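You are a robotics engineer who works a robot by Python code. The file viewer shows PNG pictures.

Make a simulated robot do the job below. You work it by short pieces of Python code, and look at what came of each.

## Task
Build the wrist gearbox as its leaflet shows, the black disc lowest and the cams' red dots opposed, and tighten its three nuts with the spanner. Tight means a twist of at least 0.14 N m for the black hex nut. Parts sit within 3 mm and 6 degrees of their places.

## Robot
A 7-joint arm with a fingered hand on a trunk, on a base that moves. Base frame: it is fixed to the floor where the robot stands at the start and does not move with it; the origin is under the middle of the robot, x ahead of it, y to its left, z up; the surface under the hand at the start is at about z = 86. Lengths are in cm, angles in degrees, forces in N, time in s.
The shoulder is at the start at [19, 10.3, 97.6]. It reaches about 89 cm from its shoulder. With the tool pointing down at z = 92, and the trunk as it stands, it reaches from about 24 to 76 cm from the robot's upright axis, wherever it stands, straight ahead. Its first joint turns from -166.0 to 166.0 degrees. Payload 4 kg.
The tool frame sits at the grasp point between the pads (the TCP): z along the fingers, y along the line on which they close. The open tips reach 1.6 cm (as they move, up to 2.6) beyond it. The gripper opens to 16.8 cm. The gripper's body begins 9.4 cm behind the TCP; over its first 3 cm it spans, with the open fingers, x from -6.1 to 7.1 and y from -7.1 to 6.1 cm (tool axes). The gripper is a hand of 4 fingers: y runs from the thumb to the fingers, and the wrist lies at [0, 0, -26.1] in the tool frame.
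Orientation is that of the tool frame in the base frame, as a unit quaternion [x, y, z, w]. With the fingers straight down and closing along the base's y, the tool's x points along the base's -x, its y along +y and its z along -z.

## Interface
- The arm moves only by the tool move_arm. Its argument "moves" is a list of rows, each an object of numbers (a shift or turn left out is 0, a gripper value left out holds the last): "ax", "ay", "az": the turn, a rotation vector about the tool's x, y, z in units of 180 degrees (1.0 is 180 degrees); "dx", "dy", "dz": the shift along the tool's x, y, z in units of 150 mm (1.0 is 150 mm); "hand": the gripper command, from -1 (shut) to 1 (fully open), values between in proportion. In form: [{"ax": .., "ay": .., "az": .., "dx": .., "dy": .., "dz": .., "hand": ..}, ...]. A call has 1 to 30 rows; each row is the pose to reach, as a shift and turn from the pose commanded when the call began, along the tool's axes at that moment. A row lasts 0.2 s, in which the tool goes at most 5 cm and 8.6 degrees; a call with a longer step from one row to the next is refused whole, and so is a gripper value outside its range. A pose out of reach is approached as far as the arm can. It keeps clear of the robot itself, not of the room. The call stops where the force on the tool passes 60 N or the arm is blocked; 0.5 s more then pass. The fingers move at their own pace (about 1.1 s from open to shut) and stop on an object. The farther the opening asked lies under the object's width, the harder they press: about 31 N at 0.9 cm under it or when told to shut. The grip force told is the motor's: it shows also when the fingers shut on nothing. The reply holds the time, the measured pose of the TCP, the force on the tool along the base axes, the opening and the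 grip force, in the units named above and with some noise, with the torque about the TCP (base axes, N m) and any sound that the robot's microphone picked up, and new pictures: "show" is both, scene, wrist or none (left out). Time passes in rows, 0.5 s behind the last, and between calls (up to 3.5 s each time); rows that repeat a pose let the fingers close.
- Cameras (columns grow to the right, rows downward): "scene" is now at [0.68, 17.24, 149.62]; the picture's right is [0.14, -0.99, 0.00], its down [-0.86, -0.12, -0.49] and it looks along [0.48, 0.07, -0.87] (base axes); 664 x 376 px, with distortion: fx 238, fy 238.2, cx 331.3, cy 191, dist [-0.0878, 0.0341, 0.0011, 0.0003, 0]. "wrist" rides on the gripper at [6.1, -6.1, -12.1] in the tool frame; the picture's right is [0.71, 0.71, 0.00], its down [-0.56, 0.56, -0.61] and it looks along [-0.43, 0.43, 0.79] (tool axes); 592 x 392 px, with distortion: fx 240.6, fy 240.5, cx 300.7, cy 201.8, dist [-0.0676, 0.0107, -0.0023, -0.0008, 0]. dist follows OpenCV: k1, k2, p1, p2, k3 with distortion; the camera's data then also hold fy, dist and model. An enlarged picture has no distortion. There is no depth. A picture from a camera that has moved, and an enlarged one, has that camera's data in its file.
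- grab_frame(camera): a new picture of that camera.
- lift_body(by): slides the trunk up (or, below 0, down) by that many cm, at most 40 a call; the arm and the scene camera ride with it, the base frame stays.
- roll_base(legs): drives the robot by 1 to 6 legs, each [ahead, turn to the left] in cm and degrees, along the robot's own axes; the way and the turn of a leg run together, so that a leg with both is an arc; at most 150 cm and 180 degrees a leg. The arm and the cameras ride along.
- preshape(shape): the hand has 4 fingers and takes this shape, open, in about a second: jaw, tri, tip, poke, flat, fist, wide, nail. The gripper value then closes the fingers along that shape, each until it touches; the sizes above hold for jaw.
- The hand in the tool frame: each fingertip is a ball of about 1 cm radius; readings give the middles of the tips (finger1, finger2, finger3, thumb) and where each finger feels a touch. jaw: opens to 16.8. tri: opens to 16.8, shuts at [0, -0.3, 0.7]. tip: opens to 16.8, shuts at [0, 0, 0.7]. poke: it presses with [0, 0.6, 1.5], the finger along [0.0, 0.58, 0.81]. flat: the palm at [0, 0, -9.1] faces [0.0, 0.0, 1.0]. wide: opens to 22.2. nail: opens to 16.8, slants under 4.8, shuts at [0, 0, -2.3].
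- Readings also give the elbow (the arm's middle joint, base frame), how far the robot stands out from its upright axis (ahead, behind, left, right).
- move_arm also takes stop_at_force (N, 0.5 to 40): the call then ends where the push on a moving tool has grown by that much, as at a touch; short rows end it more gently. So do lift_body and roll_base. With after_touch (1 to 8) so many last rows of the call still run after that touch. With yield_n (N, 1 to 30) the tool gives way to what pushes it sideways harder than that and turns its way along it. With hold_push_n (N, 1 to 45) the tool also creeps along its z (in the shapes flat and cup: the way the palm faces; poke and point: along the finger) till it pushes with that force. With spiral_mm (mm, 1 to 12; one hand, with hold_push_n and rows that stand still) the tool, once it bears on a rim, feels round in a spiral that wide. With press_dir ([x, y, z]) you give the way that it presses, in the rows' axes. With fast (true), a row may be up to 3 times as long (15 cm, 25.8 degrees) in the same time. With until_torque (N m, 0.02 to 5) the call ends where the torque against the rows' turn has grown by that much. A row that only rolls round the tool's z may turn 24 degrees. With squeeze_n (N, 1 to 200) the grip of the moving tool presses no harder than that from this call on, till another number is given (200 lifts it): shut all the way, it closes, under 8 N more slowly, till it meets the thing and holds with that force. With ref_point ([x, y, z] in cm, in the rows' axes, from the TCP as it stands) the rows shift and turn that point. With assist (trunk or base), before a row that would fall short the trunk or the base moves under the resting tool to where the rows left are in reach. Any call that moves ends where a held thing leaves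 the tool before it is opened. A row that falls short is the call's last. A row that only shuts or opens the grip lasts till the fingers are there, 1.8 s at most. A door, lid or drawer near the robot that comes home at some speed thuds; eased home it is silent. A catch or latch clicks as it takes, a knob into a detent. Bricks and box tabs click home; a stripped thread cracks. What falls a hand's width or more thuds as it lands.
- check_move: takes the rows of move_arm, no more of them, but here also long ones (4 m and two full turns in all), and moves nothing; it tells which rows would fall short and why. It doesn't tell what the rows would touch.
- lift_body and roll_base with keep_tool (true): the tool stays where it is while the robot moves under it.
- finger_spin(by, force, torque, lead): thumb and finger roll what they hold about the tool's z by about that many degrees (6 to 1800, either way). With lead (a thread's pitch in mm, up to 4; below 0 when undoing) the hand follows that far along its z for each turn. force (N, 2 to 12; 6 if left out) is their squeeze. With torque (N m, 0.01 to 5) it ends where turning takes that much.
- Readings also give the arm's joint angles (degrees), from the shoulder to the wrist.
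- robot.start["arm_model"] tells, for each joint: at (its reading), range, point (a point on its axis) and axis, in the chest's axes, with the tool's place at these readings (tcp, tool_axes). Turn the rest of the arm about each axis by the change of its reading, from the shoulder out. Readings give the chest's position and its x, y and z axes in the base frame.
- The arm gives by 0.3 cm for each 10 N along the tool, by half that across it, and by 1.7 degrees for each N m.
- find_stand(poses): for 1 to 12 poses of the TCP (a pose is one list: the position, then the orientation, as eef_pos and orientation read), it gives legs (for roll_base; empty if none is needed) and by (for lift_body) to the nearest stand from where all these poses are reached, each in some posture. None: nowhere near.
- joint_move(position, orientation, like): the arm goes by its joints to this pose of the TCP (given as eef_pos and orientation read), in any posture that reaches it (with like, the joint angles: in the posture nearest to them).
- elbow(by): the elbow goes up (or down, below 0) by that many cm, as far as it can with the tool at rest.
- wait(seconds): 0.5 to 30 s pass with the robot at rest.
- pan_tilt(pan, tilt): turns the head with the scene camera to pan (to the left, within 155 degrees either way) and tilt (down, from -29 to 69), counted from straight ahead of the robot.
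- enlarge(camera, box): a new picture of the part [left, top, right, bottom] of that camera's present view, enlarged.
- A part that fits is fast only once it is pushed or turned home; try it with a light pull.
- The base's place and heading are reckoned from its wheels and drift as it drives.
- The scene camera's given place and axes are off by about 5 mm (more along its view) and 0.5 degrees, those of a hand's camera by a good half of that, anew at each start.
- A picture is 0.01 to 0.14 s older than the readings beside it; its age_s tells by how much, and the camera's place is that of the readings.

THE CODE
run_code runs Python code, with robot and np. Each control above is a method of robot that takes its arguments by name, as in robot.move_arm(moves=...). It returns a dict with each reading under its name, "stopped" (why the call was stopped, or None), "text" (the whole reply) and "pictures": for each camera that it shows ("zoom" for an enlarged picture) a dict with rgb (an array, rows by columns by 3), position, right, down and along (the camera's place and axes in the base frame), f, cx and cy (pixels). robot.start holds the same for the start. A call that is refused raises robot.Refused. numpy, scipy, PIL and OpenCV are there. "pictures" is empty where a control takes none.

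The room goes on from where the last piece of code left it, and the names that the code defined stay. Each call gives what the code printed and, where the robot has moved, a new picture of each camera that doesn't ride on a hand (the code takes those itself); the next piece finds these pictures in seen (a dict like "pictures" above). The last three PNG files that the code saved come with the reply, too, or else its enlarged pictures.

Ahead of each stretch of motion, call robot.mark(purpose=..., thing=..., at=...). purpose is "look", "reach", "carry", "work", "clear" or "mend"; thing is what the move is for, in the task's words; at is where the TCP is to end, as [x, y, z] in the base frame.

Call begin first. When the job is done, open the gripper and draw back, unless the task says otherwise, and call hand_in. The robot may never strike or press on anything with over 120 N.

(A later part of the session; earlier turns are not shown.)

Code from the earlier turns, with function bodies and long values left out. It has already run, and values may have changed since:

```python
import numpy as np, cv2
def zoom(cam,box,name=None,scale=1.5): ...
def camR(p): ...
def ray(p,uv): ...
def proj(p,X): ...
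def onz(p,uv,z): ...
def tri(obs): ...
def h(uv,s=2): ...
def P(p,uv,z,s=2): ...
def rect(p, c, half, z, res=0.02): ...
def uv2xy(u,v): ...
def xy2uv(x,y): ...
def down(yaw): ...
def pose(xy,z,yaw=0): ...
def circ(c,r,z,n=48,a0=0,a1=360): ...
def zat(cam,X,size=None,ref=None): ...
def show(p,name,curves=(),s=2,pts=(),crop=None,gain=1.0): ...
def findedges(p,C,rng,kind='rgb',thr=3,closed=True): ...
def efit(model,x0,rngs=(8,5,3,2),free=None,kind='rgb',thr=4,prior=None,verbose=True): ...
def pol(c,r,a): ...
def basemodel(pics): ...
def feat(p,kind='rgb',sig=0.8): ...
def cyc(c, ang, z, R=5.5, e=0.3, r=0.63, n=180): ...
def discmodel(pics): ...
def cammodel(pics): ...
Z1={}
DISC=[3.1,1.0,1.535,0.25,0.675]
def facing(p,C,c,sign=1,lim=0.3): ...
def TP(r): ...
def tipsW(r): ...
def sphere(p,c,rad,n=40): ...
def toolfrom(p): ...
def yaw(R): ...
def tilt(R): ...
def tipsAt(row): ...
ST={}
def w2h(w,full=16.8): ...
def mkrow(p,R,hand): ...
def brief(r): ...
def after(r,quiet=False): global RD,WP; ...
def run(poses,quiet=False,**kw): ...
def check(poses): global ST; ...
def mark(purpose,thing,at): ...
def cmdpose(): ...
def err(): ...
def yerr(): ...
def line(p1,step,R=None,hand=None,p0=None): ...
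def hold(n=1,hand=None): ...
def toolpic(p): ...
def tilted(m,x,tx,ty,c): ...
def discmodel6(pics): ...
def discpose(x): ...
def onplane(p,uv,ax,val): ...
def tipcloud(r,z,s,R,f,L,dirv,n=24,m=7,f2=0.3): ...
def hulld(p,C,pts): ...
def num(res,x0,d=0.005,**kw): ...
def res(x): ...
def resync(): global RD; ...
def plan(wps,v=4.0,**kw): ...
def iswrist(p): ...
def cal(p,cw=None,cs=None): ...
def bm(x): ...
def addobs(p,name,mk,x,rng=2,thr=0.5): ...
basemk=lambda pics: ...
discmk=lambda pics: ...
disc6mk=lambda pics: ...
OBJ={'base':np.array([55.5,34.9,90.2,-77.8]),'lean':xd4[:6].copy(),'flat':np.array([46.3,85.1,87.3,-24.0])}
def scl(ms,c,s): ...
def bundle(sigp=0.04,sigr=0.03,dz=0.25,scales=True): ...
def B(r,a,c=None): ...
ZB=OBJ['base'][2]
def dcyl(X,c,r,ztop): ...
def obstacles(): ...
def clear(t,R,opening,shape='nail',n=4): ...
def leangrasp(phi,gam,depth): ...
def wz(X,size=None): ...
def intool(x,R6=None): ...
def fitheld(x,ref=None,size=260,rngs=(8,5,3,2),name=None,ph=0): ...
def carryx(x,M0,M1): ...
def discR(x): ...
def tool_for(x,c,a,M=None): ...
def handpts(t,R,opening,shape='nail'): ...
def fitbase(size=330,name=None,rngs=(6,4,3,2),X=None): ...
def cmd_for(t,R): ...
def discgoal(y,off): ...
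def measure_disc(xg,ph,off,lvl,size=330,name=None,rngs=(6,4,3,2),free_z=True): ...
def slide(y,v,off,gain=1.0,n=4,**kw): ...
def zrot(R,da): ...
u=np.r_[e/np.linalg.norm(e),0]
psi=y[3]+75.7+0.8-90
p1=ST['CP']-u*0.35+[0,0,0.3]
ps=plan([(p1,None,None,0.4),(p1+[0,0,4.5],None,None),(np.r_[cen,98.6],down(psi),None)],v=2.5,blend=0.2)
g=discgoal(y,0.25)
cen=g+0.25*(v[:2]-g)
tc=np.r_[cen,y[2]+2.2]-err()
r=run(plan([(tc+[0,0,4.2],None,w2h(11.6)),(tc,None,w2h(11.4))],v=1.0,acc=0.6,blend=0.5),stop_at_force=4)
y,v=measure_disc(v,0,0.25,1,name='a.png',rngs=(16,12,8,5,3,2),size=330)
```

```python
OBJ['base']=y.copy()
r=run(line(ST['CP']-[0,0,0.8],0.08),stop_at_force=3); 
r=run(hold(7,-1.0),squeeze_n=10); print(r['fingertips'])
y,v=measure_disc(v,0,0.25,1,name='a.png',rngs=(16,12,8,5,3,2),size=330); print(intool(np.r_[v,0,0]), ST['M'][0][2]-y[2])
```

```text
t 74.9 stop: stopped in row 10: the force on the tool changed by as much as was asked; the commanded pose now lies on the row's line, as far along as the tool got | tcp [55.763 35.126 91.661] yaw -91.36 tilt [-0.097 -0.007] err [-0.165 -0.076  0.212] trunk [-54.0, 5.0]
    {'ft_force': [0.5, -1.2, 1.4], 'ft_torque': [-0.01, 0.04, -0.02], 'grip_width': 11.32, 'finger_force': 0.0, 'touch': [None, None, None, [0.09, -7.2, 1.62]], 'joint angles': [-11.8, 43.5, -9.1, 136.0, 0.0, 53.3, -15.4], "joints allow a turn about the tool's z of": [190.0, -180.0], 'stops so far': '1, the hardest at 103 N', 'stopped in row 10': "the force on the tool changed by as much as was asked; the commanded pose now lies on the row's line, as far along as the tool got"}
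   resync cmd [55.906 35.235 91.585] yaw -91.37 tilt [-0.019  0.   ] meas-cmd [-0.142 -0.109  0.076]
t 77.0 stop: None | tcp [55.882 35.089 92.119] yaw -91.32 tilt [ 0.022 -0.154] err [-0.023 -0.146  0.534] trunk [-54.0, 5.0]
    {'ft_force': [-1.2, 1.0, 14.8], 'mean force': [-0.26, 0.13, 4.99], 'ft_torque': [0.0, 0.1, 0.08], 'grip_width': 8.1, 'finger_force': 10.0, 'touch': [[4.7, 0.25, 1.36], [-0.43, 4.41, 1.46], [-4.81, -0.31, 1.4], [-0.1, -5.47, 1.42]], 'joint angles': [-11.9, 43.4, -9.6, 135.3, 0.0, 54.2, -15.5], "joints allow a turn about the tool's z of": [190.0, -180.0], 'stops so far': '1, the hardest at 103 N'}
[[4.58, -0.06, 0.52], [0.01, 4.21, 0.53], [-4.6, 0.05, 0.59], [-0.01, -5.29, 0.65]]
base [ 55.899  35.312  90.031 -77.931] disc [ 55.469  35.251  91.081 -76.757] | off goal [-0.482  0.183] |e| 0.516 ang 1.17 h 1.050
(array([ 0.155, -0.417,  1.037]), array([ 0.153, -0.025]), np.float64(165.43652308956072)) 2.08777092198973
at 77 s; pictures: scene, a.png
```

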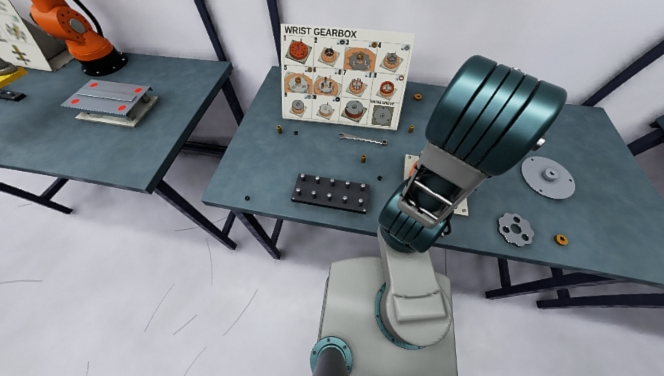

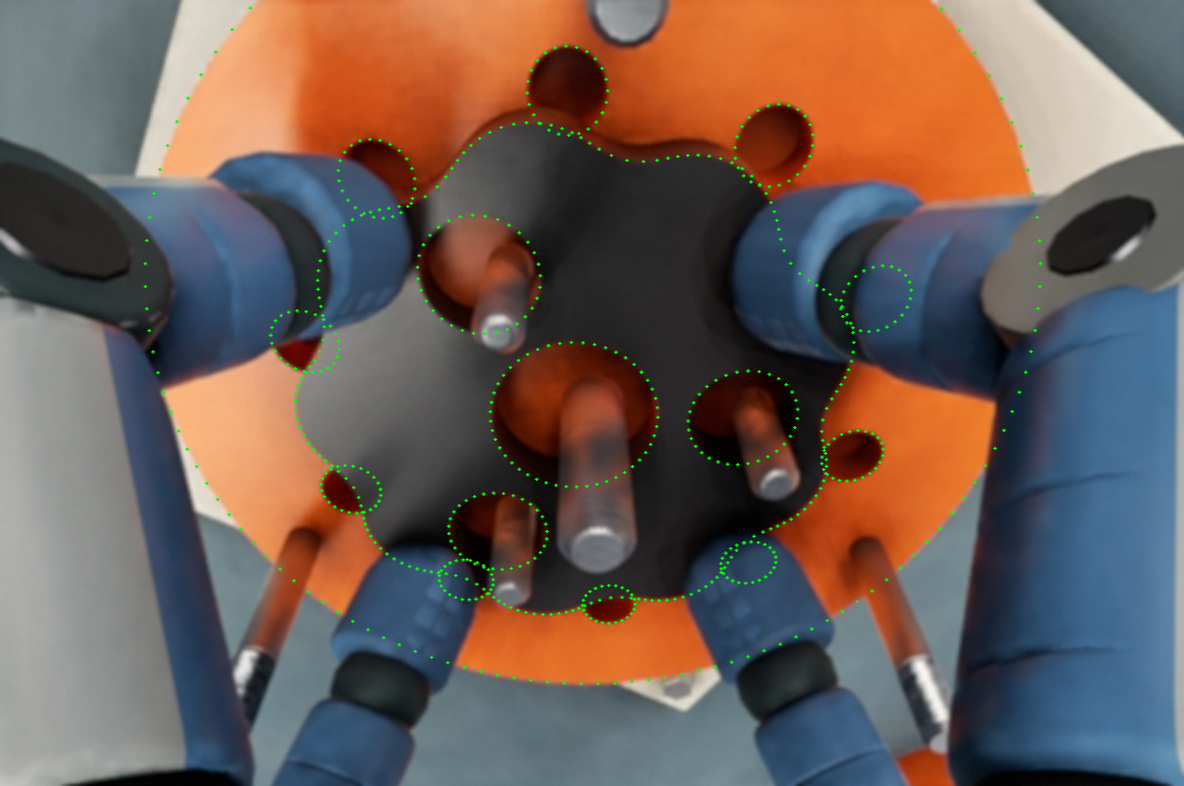

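```python
OBJ['base']=y.copy(); mark('work','black disc',ST['M'][0]+[0.48,-0.18,0])
ps=slide(y,v,0.25,n=5); ps=[(q[0]+[0,0,0.55],q[1],None) for q in ps]
r=run(line(ST['CP']+[0,0,0.55],0.2)+ps,squeeze_n=16); print(r['fingertips'])
y,v=measure_disc(np.r_[discgoal(y,0.25),v[2],y[3]],0,0.25,1,name='a.png',rngs=(24,16,12,8,5,3,2),size=330); print(intool(np.r_[v,0,0]), ST['M'][0][2]-y[2])
```

```text
t 78.3 stop: stopped in row 4: the force on the tool passed its limit at 92 N (the readings are from after the stop); the commanded pose is now the measured one | tcp [55.611 34.746 92.432] yaw -91.77 tilt [-0.08  -0.183] err [-0.776 -0.298  0.297] trunk [-54.0, 5.0]
    {'ft_force': [-6.4, -7.0, 0.7], 'ft_torque': [0.01, 0.04, -0.2], 'grip_width': 5.88, 'finger_force': 16.0, 'touch': [[1.18, 0.01, -0.08], None, [-2.6, 0.52, 0.36], None], 'joint angles': [-11.7, 43.5, -10.1, 135.3, 0.5, 55.1, -15.7], "joints allow a turn about the tool's z of": [190.0, -180.0], 'stops so far': '2, the hardest at 103 N', 'stopped in row 4': 'the force on the tool passed its limit at 92 N (the readings are from after the stop); the commanded pose is now the measured one'}
   resync cmd [56.206 35.179 92.299] yaw -91.08 tilt [ 0.078 -0.169] meas-cmd [-0.595 -0.434  0.132]
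[[1.93, -0.04, -0.12], [0.05, 1.81, -0.2], [-2.93, 0.01, 0.29], [0.01, -3.51, 0.3]]
base [ 55.96   35.334  90.028 -77.829] disc [ 55.463  35.158  91.087 -78.849] | off goal [-0.55   0.068] |e| 0.554 ang -1.02 h 1.059
(array([ 0.412, -0.159,  1.344]), array([0.185, 0.075]), np.float64(167.07555252214337)) 2.4035764256706216
at 79 s; hardest force stop 92 N; pictures: scene, a.png
```

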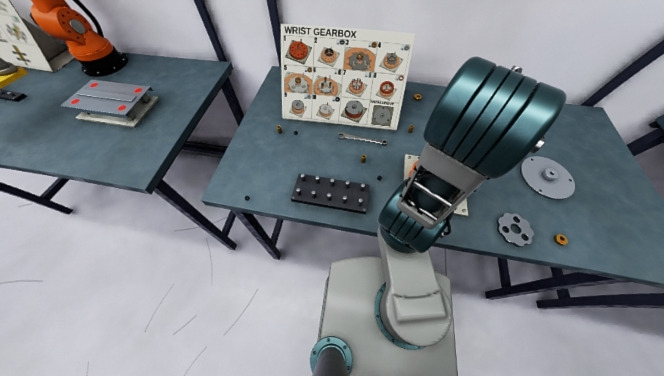

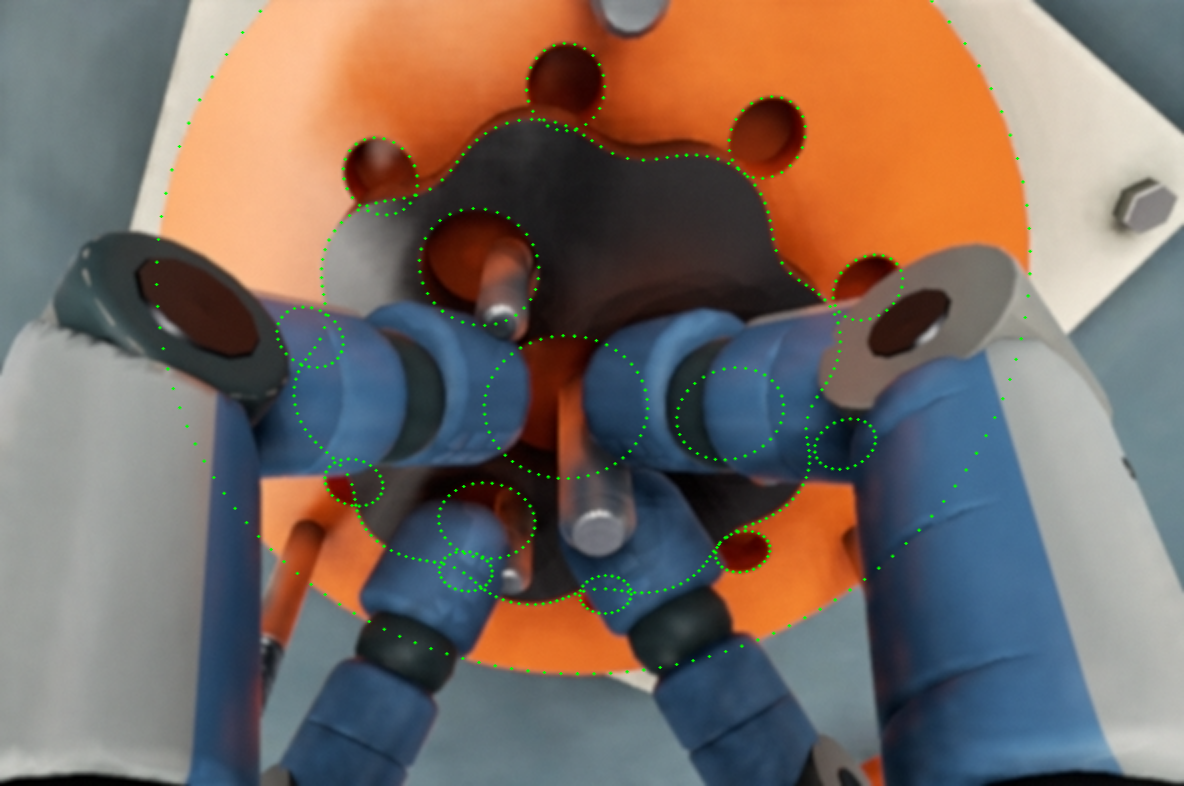

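```python
mark('mend','black disc',ST['M'][0]+[0,0,1.2])
WP=robot.grab_frame(camera='wrist')['pictures']['wrist']; ST['M']=toolfrom(WP); print(ST['M'][0],ST['CP'])
c0=ST['CP'].copy(); R0_=ST['CR']
ps=[(c0+[-0.1,-0.1,0.3],R0_,w2h(6.8)),(c0+[-0.1,-0.1,0.8],R0_,w2h(7.6)),(c0+[0,-0.05,1.3],R0_,w2h(8.6)),(c0+[0,0,1.4],R0_,w2h(9.6)),(c0+[0,0,1.4],R0_,w2h(10.2))]
r=run(ps,squeeze_n=5); print(r['fingertips'])
y,v=measure_disc(v,0,0.25,1,name='a.png',rngs=(24,16,12,8,5,3,2),size=330); print(intool(np.r_[v,0,0]), ST['M'][0][2]-y[2])
```

```text
[55.666 34.757 92.627] [56.206 35.179 92.299]
t 80.8 stop: None | tcp [55.88  34.904 93.725] yaw -91.13 tilt [ 0.053 -0.273] err [-0.326 -0.275  0.026] trunk [-54.0, 5.0]
    {'ft_force': [-0.7, 0.3, 0.2], 'ft_torque': [-0.01, 0.01, 0.0], 'grip_width': 10.15, 'finger_force': 0.2, 'joint angles': [-11.8, 43.2, -11.5, 133.4, 0.4, 58.1, -15.9], "joints allow a turn about the tool's z of": [190.0, -180.0], 'stops so far': '2, the hardest at 103 N'}
[[5.9, -0.03, 0.69], [-0.05, 6.05, 0.69], [-6.05, 0.0, 0.71], [0.04, -6.05, 0.69]]
base [ 55.897  35.25   89.977 -77.973] disc [ 55.4    35.077  91.029 -79.021] | off goal [-0.55   0.072] |e| 0.554 ang -1.05 h 1.053
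(array([ 0.177, -0.486,  2.695]), array([ 0.272, -0.058]), np.float64(167.89344799786826)) 3.748775418812045
at 81 s; pictures: scene, a.png
```

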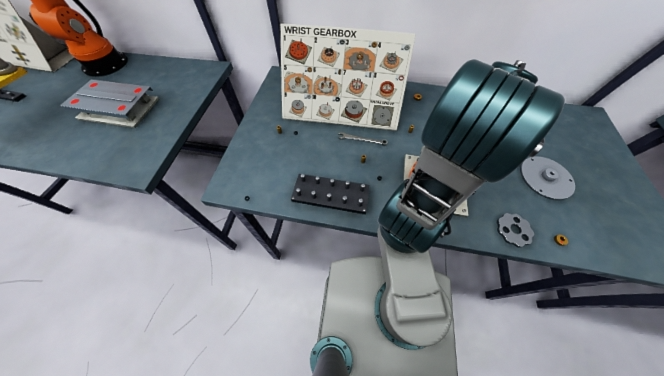

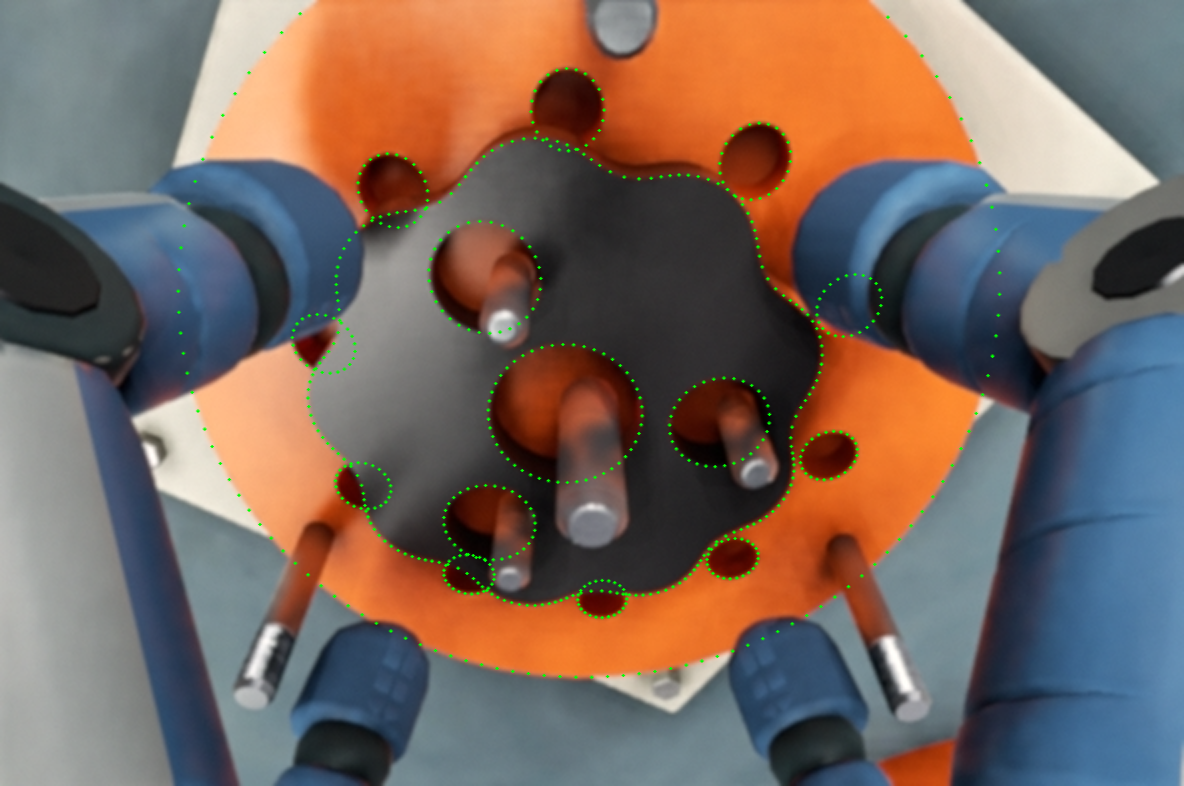

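```python
OBJ['base']=y.copy(); mark('work','black disc',[57.2,34.8,92.05])
e=discgoal(y,0.25)-v[:2]; u=np.r_[e/np.linalg.norm(e),0]
p1=ST['CP']+u*0.35-[0,0,1.75]
r=run(line(p1,0.45)+line(p1+u*0.7,0.12,p0=p1),stop_at_force=14); print(r['fingertips'])
y,v=measure_disc(np.r_[v[:2]+0.3*u[:2],v[2:]],0,0.25,1,name='a.png',rngs=(24,16,12,8,5,3,2),size=330); print(intool(np.r_[v,0,0]), ST['M'][0][2]-y[2])
```

```text
t 83.3 stop: None | tcp [56.65  34.94  92.234] yaw -91.01 tilt [-0.861 -0.207] err [-0.598 -0.103  0.284] trunk [-54.0, 5.0]
    {'ft_force': [-2.1, 0.5, 6.4], 'ft_torque': [-0.01, 0.45, -0.04], 'grip_width': 10.24, 'finger_force': 0.1, 'touch': [None, None, None, [0.02, -6.17, 1.4]], 'joint angles': [-11.4, 42.0, -7.3, 132.7, 0.7, 55.5, -15.2], "joints allow a turn about the tool's z of": [190.0, -180.0], 'stops so far': '2, the hardest at 103 N'}
[[5.97, 0.01, 0.69], [-0.05, 6.05, 0.69], [-6.05, 0.0, 0.71], [0.0, -6.1, 0.68]]
base [ 55.86   35.342  89.975 -77.804] disc [ 55.368  35.167  91.022 -78.867] | off goal [-0.545  0.069] |e| 0.550 ang -1.06 h 1.047
(array([ 0.209, -1.268,  1.23 ]), array([0.222, 0.857]), np.float64(167.85540467215094)) 2.2584236327091105
at 83 s; pictures: scene, a.png
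```

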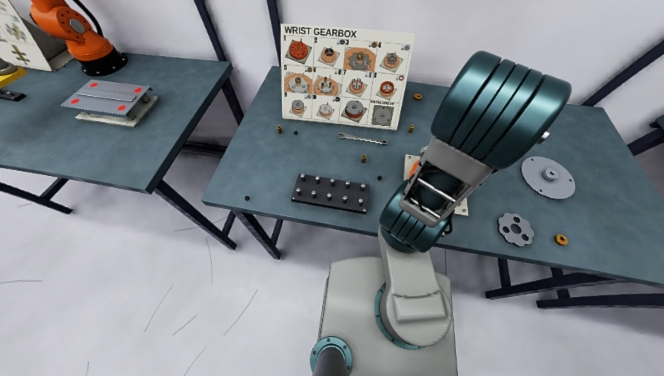

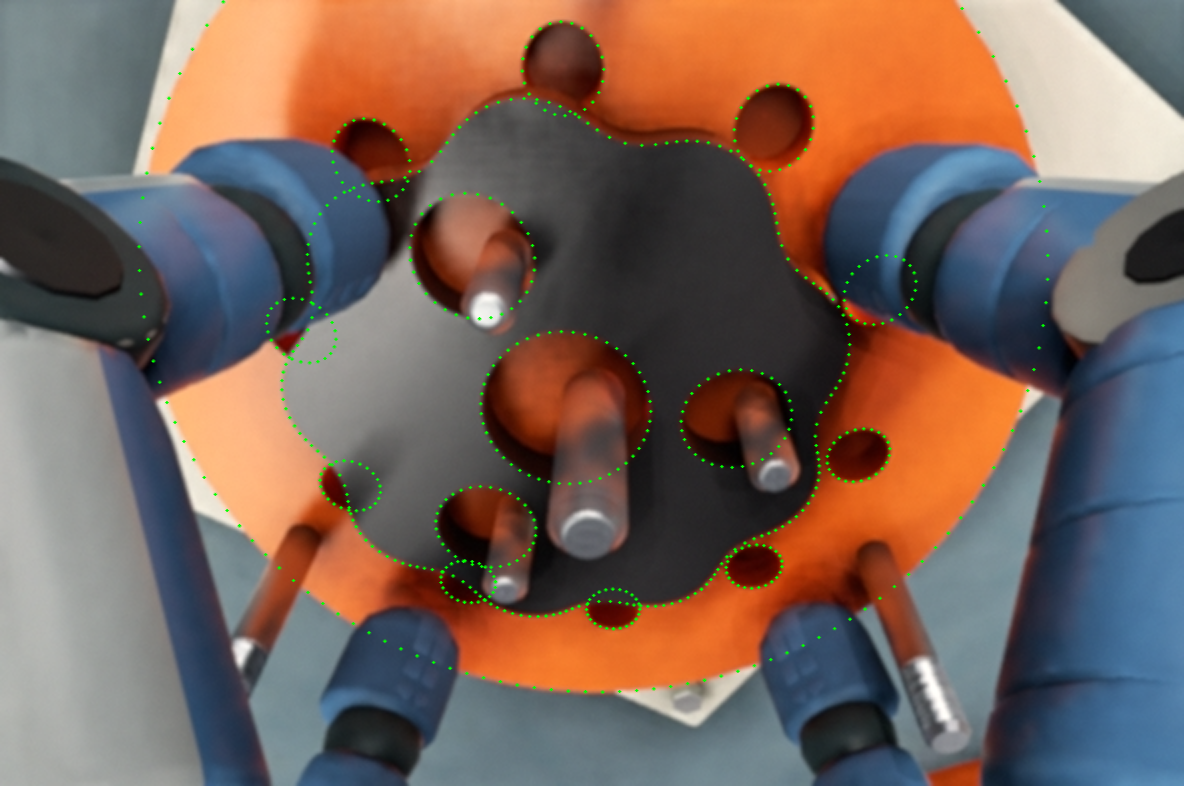

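```python
OBJ['base']=y.copy()
r=run(line(ST['CP']+u*0.6,0.12),stop_at_force=14); print(r['fingertips'])
y,v=measure_disc(np.r_[v[:2]+0.3*u[:2],v[2:]],0,0.25,1,name='a.png',rngs=(24,16,12,8,5,3,2),size=330); print(intool(np.r_[v,0,0]), ST['M'][0][2]-y[2])
```

```text
t 85.2 stop: stopped in row 5: the force on the tool changed by as much as was asked; the commanded pose now lies on the row's line, as far along as the tool got | tcp [57.405 34.969 92.196] yaw -91.02 tilt [-0.781  0.033] err [-0.437  0.004  0.246] trunk [-54.0, 5.0]
    {'ft_force': [-0.8, 1.3, 4.2], 'ft_torque': [0.03, 0.28, -0.05], 'grip_width': 10.19, 'finger_force': 0.1, 'touch': [None, None, None, [-0.12, -6.21, 1.55]], 'joint angles': [-11.1, 41.5, -6.1, 131.3, 0.3, 55.5, -14.6], "joints allow a turn about the tool's z of": [190.0, -180.0], 'stops so far': '2, the hardest at 103 N', 'stopped in row 5': "the force on the tool changed by as much as was asked; the commanded pose now lies on the row's line, as far along as the tool got"}
   resync cmd [57.579 34.994 92.069] yaw -91.08 tilt [ 0.068 -0.173] meas-cmd [-0.174 -0.025  0.126]
[[5.97, 0.01, 0.69], [-0.05, 6.05, 0.69], [-6.05, 0.0, 0.71], [0.01, -6.1, 0.58]]
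base [ 55.871  35.363  89.934 -77.784] disc [ 56.039  35.177  90.979 -76.698] | off goal [0.115 0.059] |e| 0.130 ang 1.09 h 1.045
(array([ 0.184, -1.353,  1.235]), array([-0.019,  0.782]), np.float64(165.67430420744142)) 2.261404449235613
at 85 s; pictures: scene, a.png
```

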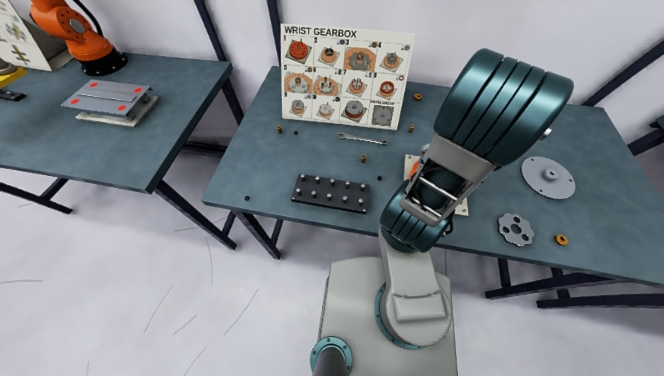

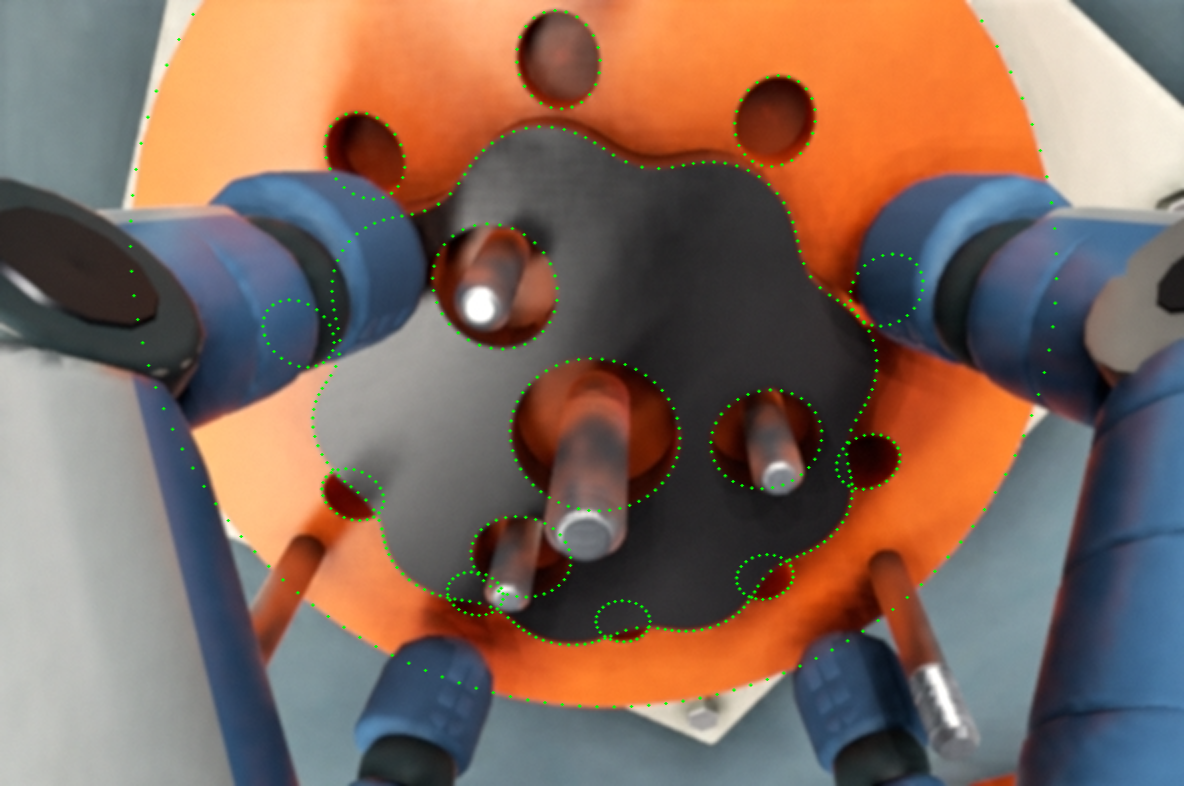

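```python
OBJ['base']=y.copy()
r=run(line(ST['CP']+[-0.28,0,-0.05],0.1),stop_at_force=14)
y,v=measure_disc(v,0,0.25,1,rngs=(12,8,5,3,2),size=330); print(intool(np.r_[v,0,0]), ST['M'][0][2]-y[2])
```

```text
t 86.2 stop: None | tcp [57.158 34.948 92.384] yaw -91.18 tilt [-0.643 -0.274] err [-0.141 -0.046  0.364] trunk [-54.0, 5.0]
    {'ft_force': [0.3, 0.4, 7.7], 'ft_torque': [0.02, 0.43, -0.1], 'grip_width': 10.05, 'finger_force': 0.2, 'touch': [None, None, None, [0.04, -5.94, 1.48]], 'joint angles': [-11.3, 41.6, -6.6, 131.9, 0.7, 55.3, -14.8], "joints allow a turn about the tool's z of": [190.0, -180.0], 'stops so far': '2, the hardest at 103 N'}
base [ 55.828  35.344  90.093 -77.87 ] disc [ 55.994  35.162  91.141 -76.759] | off goal [0.114 0.062] |e| 0.130 ang 1.11 h 1.048
(array([ 0.196, -1.154,  1.254]), array([0.287, 0.637]), np.float64(165.58173851663165)) 2.2903772685734083
at 86 s; pictures: scene, 355_zoom.png
```

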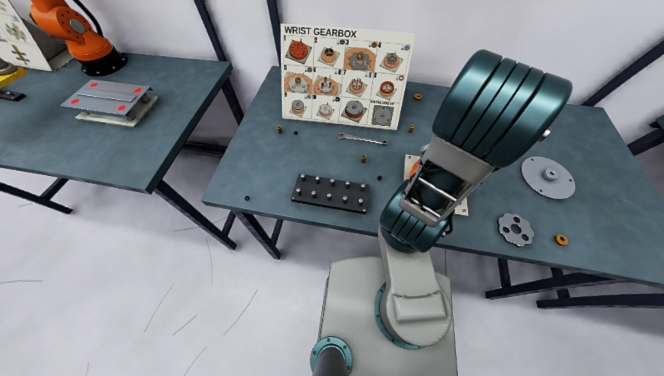

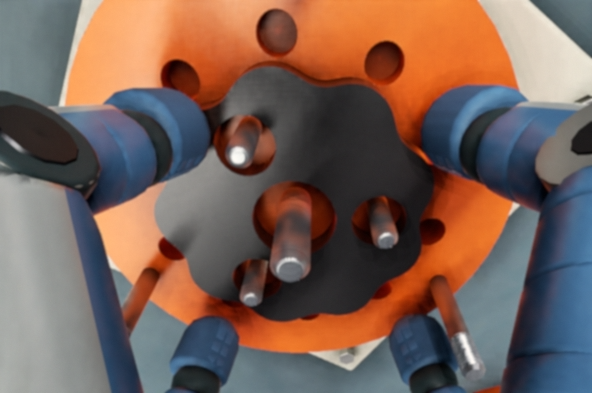

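```python
OBJ['base']=y.copy(); vB=v.copy(); yB=y.copy()
pg=cal(Z1['grey'])
xcN=efit(cammodel([pg]),[51.5,-2.3,87.15,165.3,1.49,0.25,0.635,0.93,0.32],free=[0,1,3],rngs=(20,12,8,5,3,2)); print(xcN)
xg=efit(discmodel([pg]),[49.7,10.2,87.15,-3,20]+DISC,free=[0,1,3],rngs=(16,12,8,5,3,2)); print(xg)
mark('clear','black disc',ST['M'][0]+[0,0,6])
c0=ST['CP'].copy()
r=run(plan([(c0+[0,0,1.5],None,None,1.2),(np.r_[c0[:2],99.0],None,None)],v=3,vend=3,blend=0.1),quiet=True,squeeze_n=200)
mark('reach','cam',[xcN[0],xcN[1],86])
ps=plan([([54,18,99.5],down(-112),w2h(8)),([xcN[0],xcN[1],94.5],down(-134.7),w2h(6))],v=4,blend=4); check(ps)
r=run(ps,quiet=True)
r=after(robot.preshape(shape='nail')); ST['hand']=1.0; print(r['fingertips'])
show(WP,'a.png');
```

```text
fit n 108 med|r| 0.22 inl 0.97
[ 51.569  -2.059  87.15  165.556   1.49    0.25    0.635   0.93    0.32 ]
fit n 324 med|r| 0.19 inl 0.99
[49.781 10.508 87.15  -2.94  20.     3.1    1.     1.535  0.25   0.675]
12 rows: every row is in reach
t 91.2 stop: None | tcp [51.551 -2.051 94.515] yaw -134.55 tilt [-0.032  0.167] err [-0.018  0.007  0.015] trunk [-54.0, 5.0]
    {'ft_force': [0.4, -0.1, 1.0], 'ft_torque': [0.0, 0.03, -0.01], 'grip_width': 16.73, 'finger_force': 0.0, 'joint angles': [28.7, 47.7, 14.6, 101.4, -0.1, 64.2, -16.9], 'stops so far': '2, the hardest at 103 N'}
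[[11.57, -0.04, -0.57], [-0.02, 9.17, 0.71], [-11.48, 0.0, -0.59], [0.0, -9.26, 0.75]]
at 91 s; pictures: scene, a.png
```

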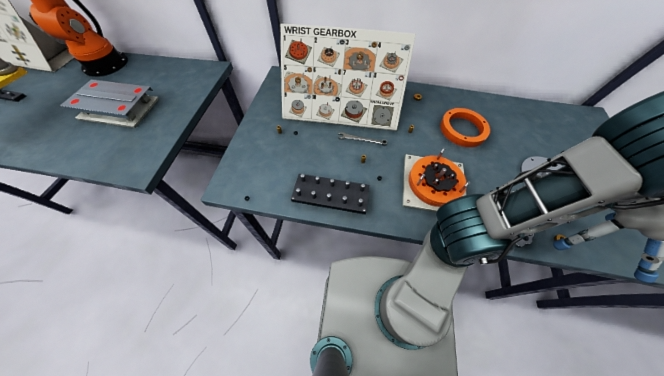

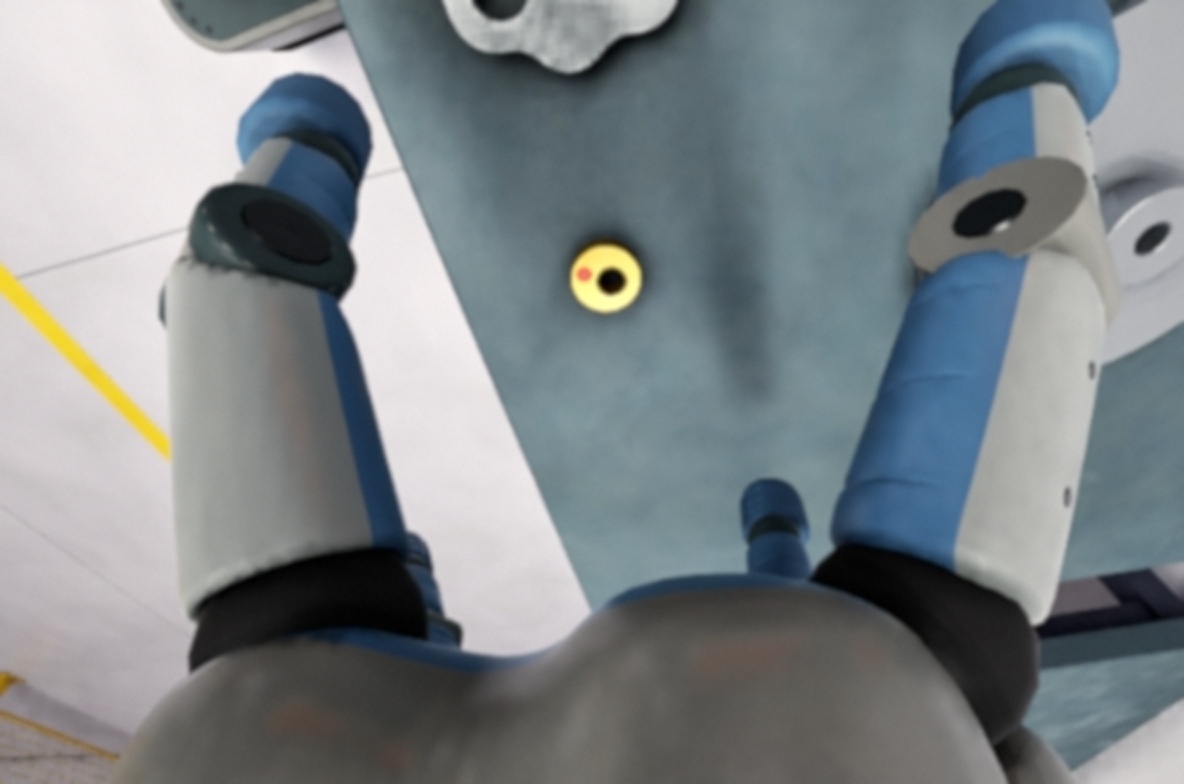

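```python
CAM=[1.49,0.25,0.635,0.93,0.32]
def cammk(p): return lambda v:cammodel([p])([v[0],v[1],v[2],v[3]]+CAM)
def fitcam(v,size=99,name=None,rngs=(16,10,6,4,3,2),free=(0,1,2,3),thr=3):
    p=wz(v[:3],size=size); v=efit(cammk(p),v[:4],free=free,rngs=rngs,thr=thr)
    if name: show(p,name,[m[1] for m in cammk(p)(v)])
    fitcam.p=p
    return v
vc=fitcam(xcN[:4],name='a.png'); print(vc)
Z5={'asm':zoom('scene',[395,146,485,212])}
r=run(plan([(np.r_[vc[:2]-err()[:2],90.5],None,w2h(4.2))],v=1.0,acc=0.6)+hold(0)); print(r['fingertips'])
show(WP,'b.png'); zoom('scene',[500,170,664,290],'c.png',2);
```

```text
fit n 96 med|r| 0.44 inl 0.62
[ 51.749  -2.394  86.602 165.117]
t 92.7 stop: None | tcp [51.612 -2.519 90.446] yaw -134.60 tilt [-0.043  0.226] err [-0.155 -0.118 -0.054] trunk [-54.0, 5.0]
    {'ft_force': [0.7, 0.9, -0.1], 'ft_torque': [0.0, 0.02, 0.0], 'grip_width': 7.55, 'finger_force': 0.1, 'joint angles': [28.5, 48.1, 18.9, 104.2, -0.1, 57.1, -17.1], "joints allow a turn about the tool's z of": [190.0, -160.0], 'stops so far': '2, the hardest at 103 N'}
[[12.43, 0.09, -1.34], [-0.01, 4.89, 0.56], [-12.32, -0.05, -1.31], [-0.02, -4.58, 0.5]]
at 93 s; pictures: scene, a.png, b.png, c.png
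```

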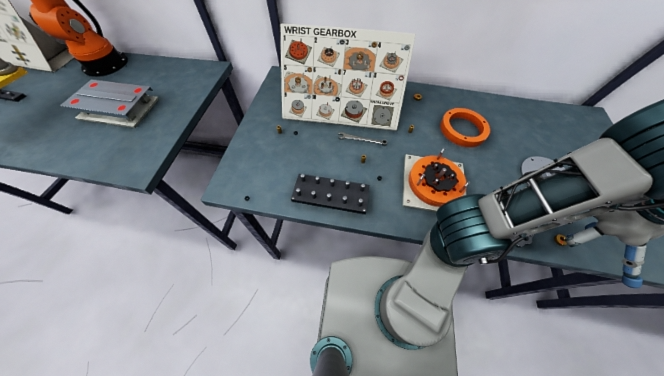

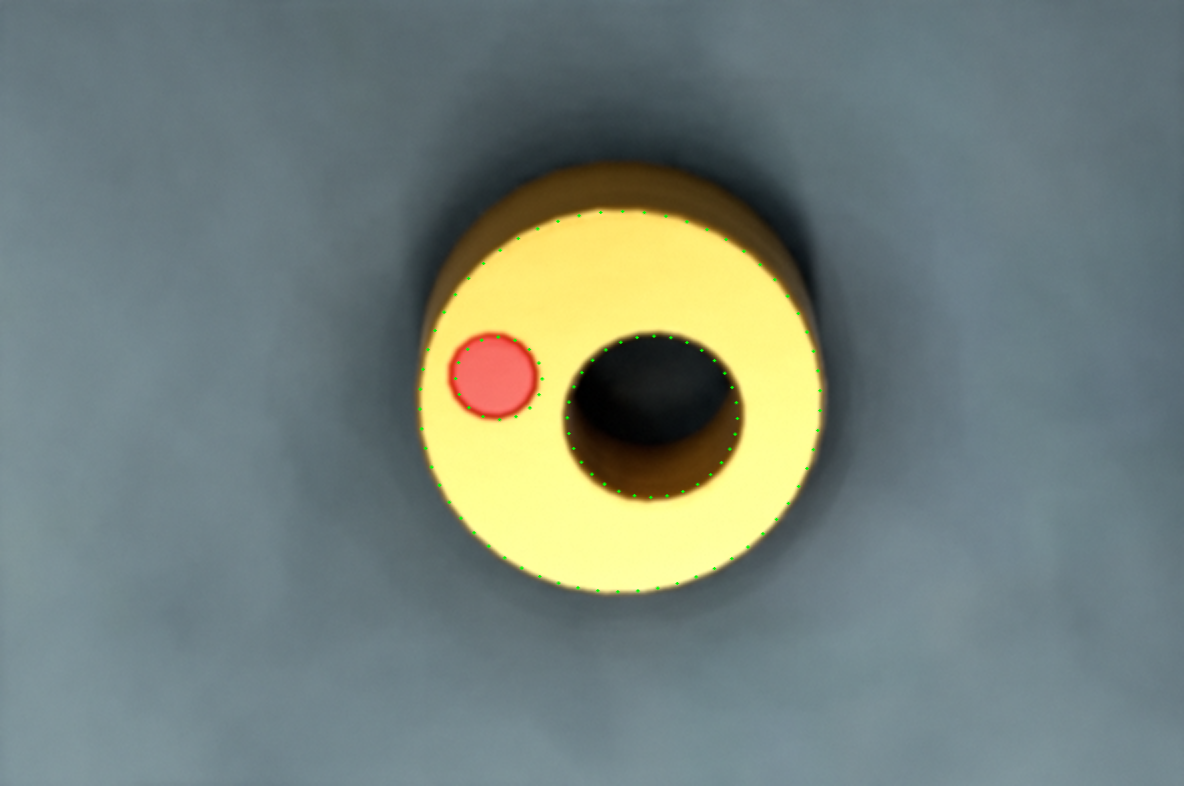

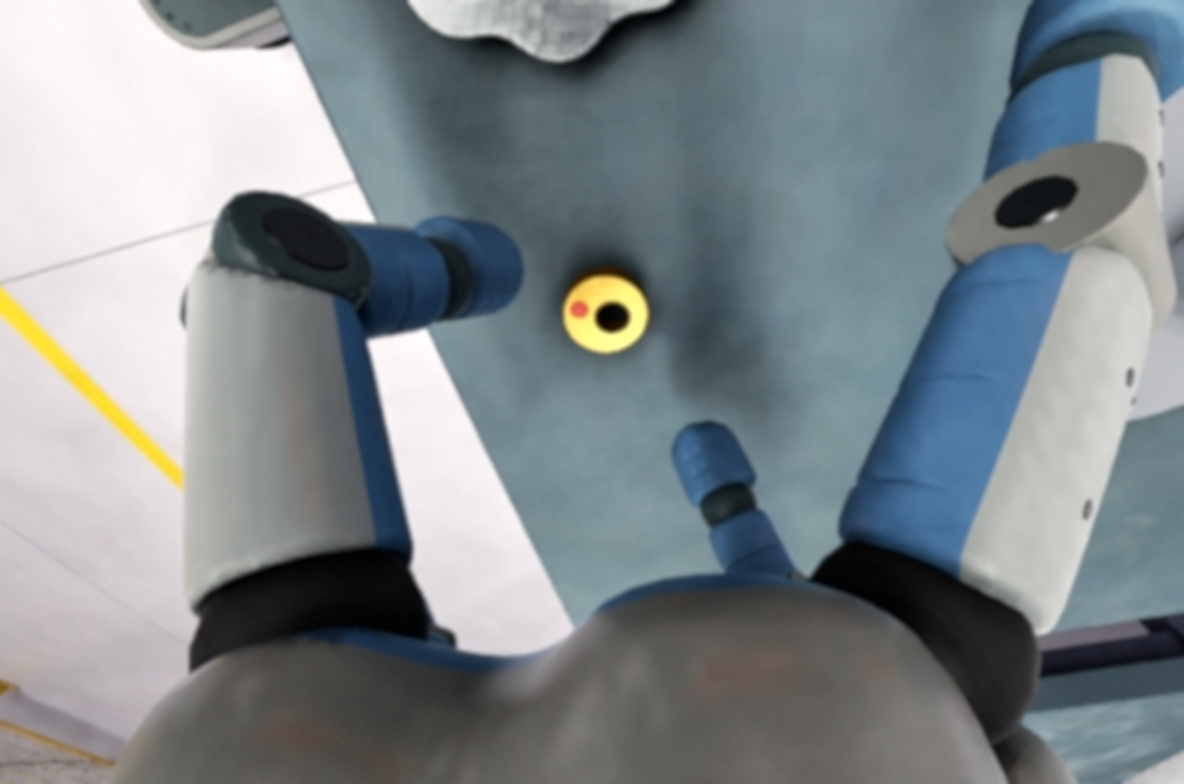

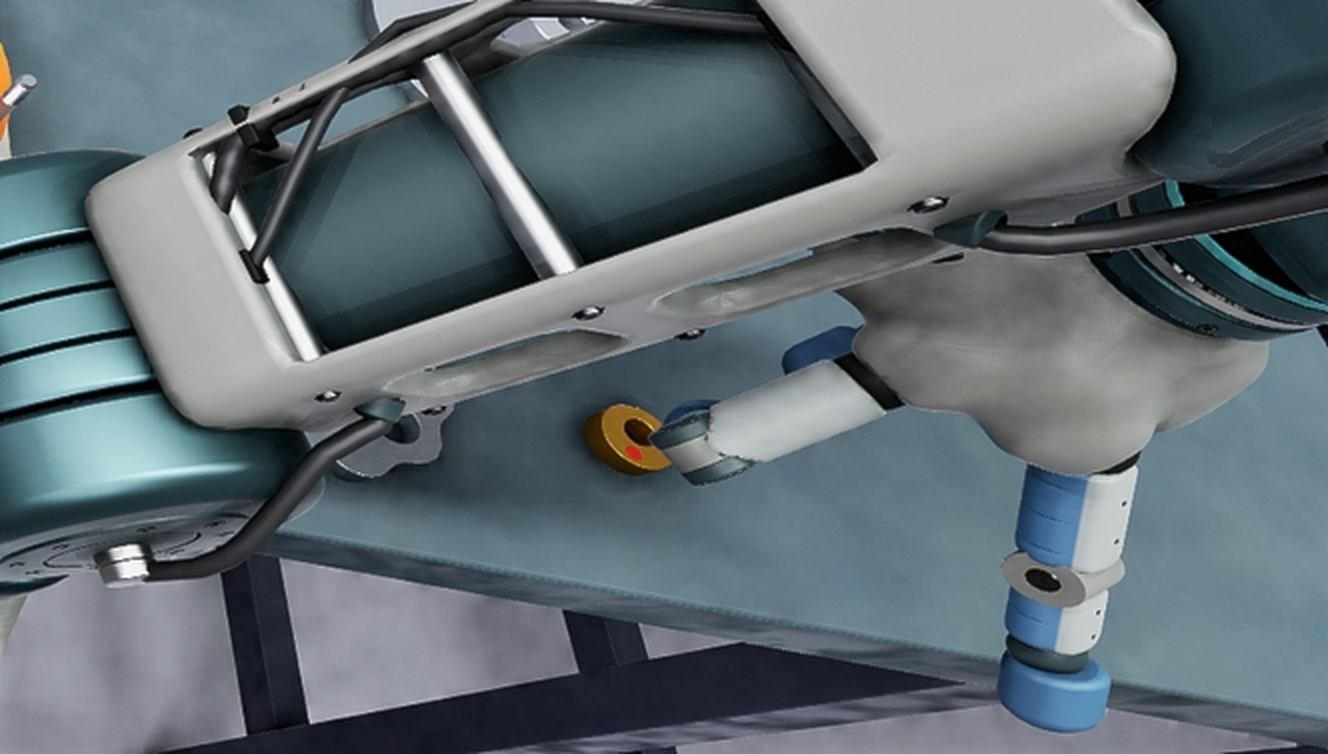

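```python
def refresh():
    global WP
    WP=robot.grab_frame(camera='wrist')['pictures']['wrist']; ST['M']=toolfrom(WP)
def tips_now():
    t,R=ST['CP']-ST['CR'].apply(ST['off']),ST['CR']; return R.inv().apply(tipsAt({'dx':0.0})-t)
refresh(); print(ST['M'][0], tips_now())
p=wz([51.57,-2.1,87.15],size=120)
xx=efit(cammodel([p]),[51.6,-2.1,87.15,165.3]+CAM,free=[0,1,3,4,5,6,7,8],rngs=(20,12,8,5,3,2)); print(xx)
show(p,'a.png',[m[1] for m in cammodel([p])(xx)]+[circ(xx[:2],1.5,86.15),circ(xx[:2],1.5,86.35)]); show(WP,'b.png');
```

```text
[51.632 -2.549 90.436] [[ 12.419   0.189  -1.347]
 [  0.028   3.447  -2.047]
 [-12.4     0.129  -1.247]
 [ -0.009  -2.988  -2.347]]
fit n 108 med|r| 0.16 inl 0.87
[ 51.733  -2.23   87.15  164.77    1.444   0.248   0.659   0.95    0.331]
at 93 s; pictures: scene, a.png, b.png
```

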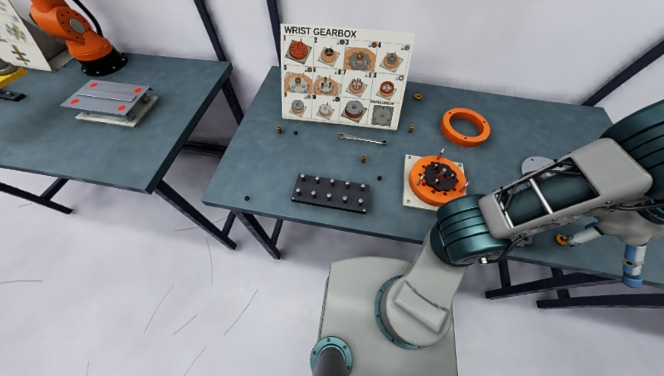

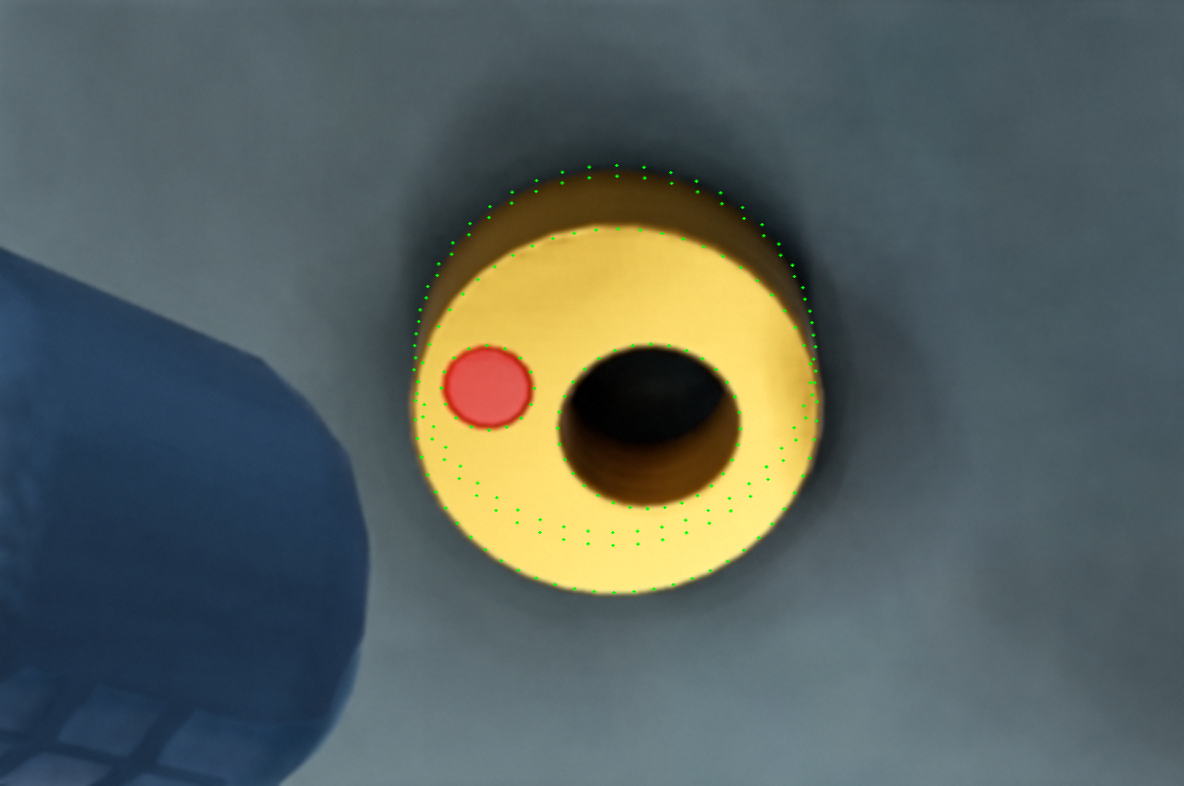

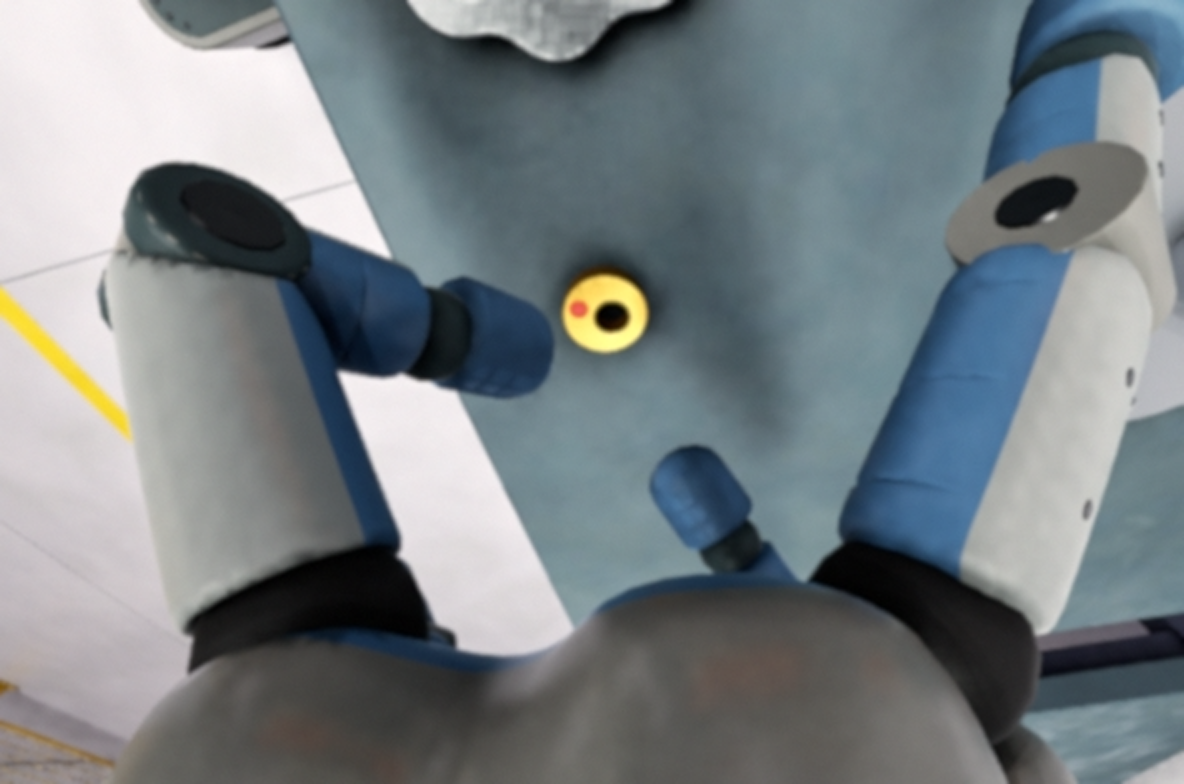

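```python
Wt=toolpic(cal(WP)); print('nail knuckle',onplane(Wt,h((235,215)),0,1.1),'spare',onplane(Wt,h((1036,203)),1,-1.1))
vc=xx[:4].copy(); CAM=[1.45,0.25,0.655,0.95,0.33]
r=after(robot.preshape(shape='tip'),quiet=True); ST['hand']=1.0
psi=vc[3]-360   # dot along the tool's -x
tc=np.r_[vc[:2]-err()[:2],89.0]
ps=plan([(tc+[0,0,1.2],down(psi+20),w2h(6.0)),(tc,down(psi),w2h(4.4))],v=3,w=8,blend=1); check(ps)
r=run(ps); print(r['fingertips'])
refresh(); print(tips_now())
vc=fitcam(vc,size=160,name='a.png',free=(0,1,3),rngs=(20,12,8,5,3,2)); print(vc,intool(np.r_[vc,0,0])); show(WP,'b.png');
```

```text
nail knuckle [ 1.1   -8.047 -5.585] spare [ 8.477 -1.1   -6.159]
10 rows: every row is in reach
t 96.5 stop: None | tcp [51.815 -2.251 89.014] yaw 164.55 tilt [-0.24 -0.03] err [-0.052 -0.168  0.014] trunk [-54.0, 5.0]
    {'ft_force': [-0.6, -0.5, 1.1], 'ft_torque': [0.02, 0.05, -0.01], 'grip_width': 4.54, 'finger_force': 0.1, 'joint angles': [23.3, 54.2, 22.0, 102.6, 0.3, 55.4, 42.6], "joints allow a turn about the tool's z of": [130.0, -220.0], 'stops so far': '2, the hardest at 103 N'}
[[12.43, 0.09, -1.34], [-0.03, 3.33, 0.62], [-12.41, -0.02, -1.21], [-0.02, -3.04, 0.66]]
[[ 12.574   0.194  -1.347]
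 [  0.224   3.557   0.553]
 [-12.194   0.201  -1.347]
 [  0.235  -2.872   0.653]]
fit n 107 med|r| 0.25 inl 0.75
[ 51.757  -2.243  87.15  165.477] (array([-0.051,  0.005,  1.864]), array([ 0.223, -0.093]), np.float64(179.0729258177316))
at 97 s; pictures: scene, a.png, b.png
```

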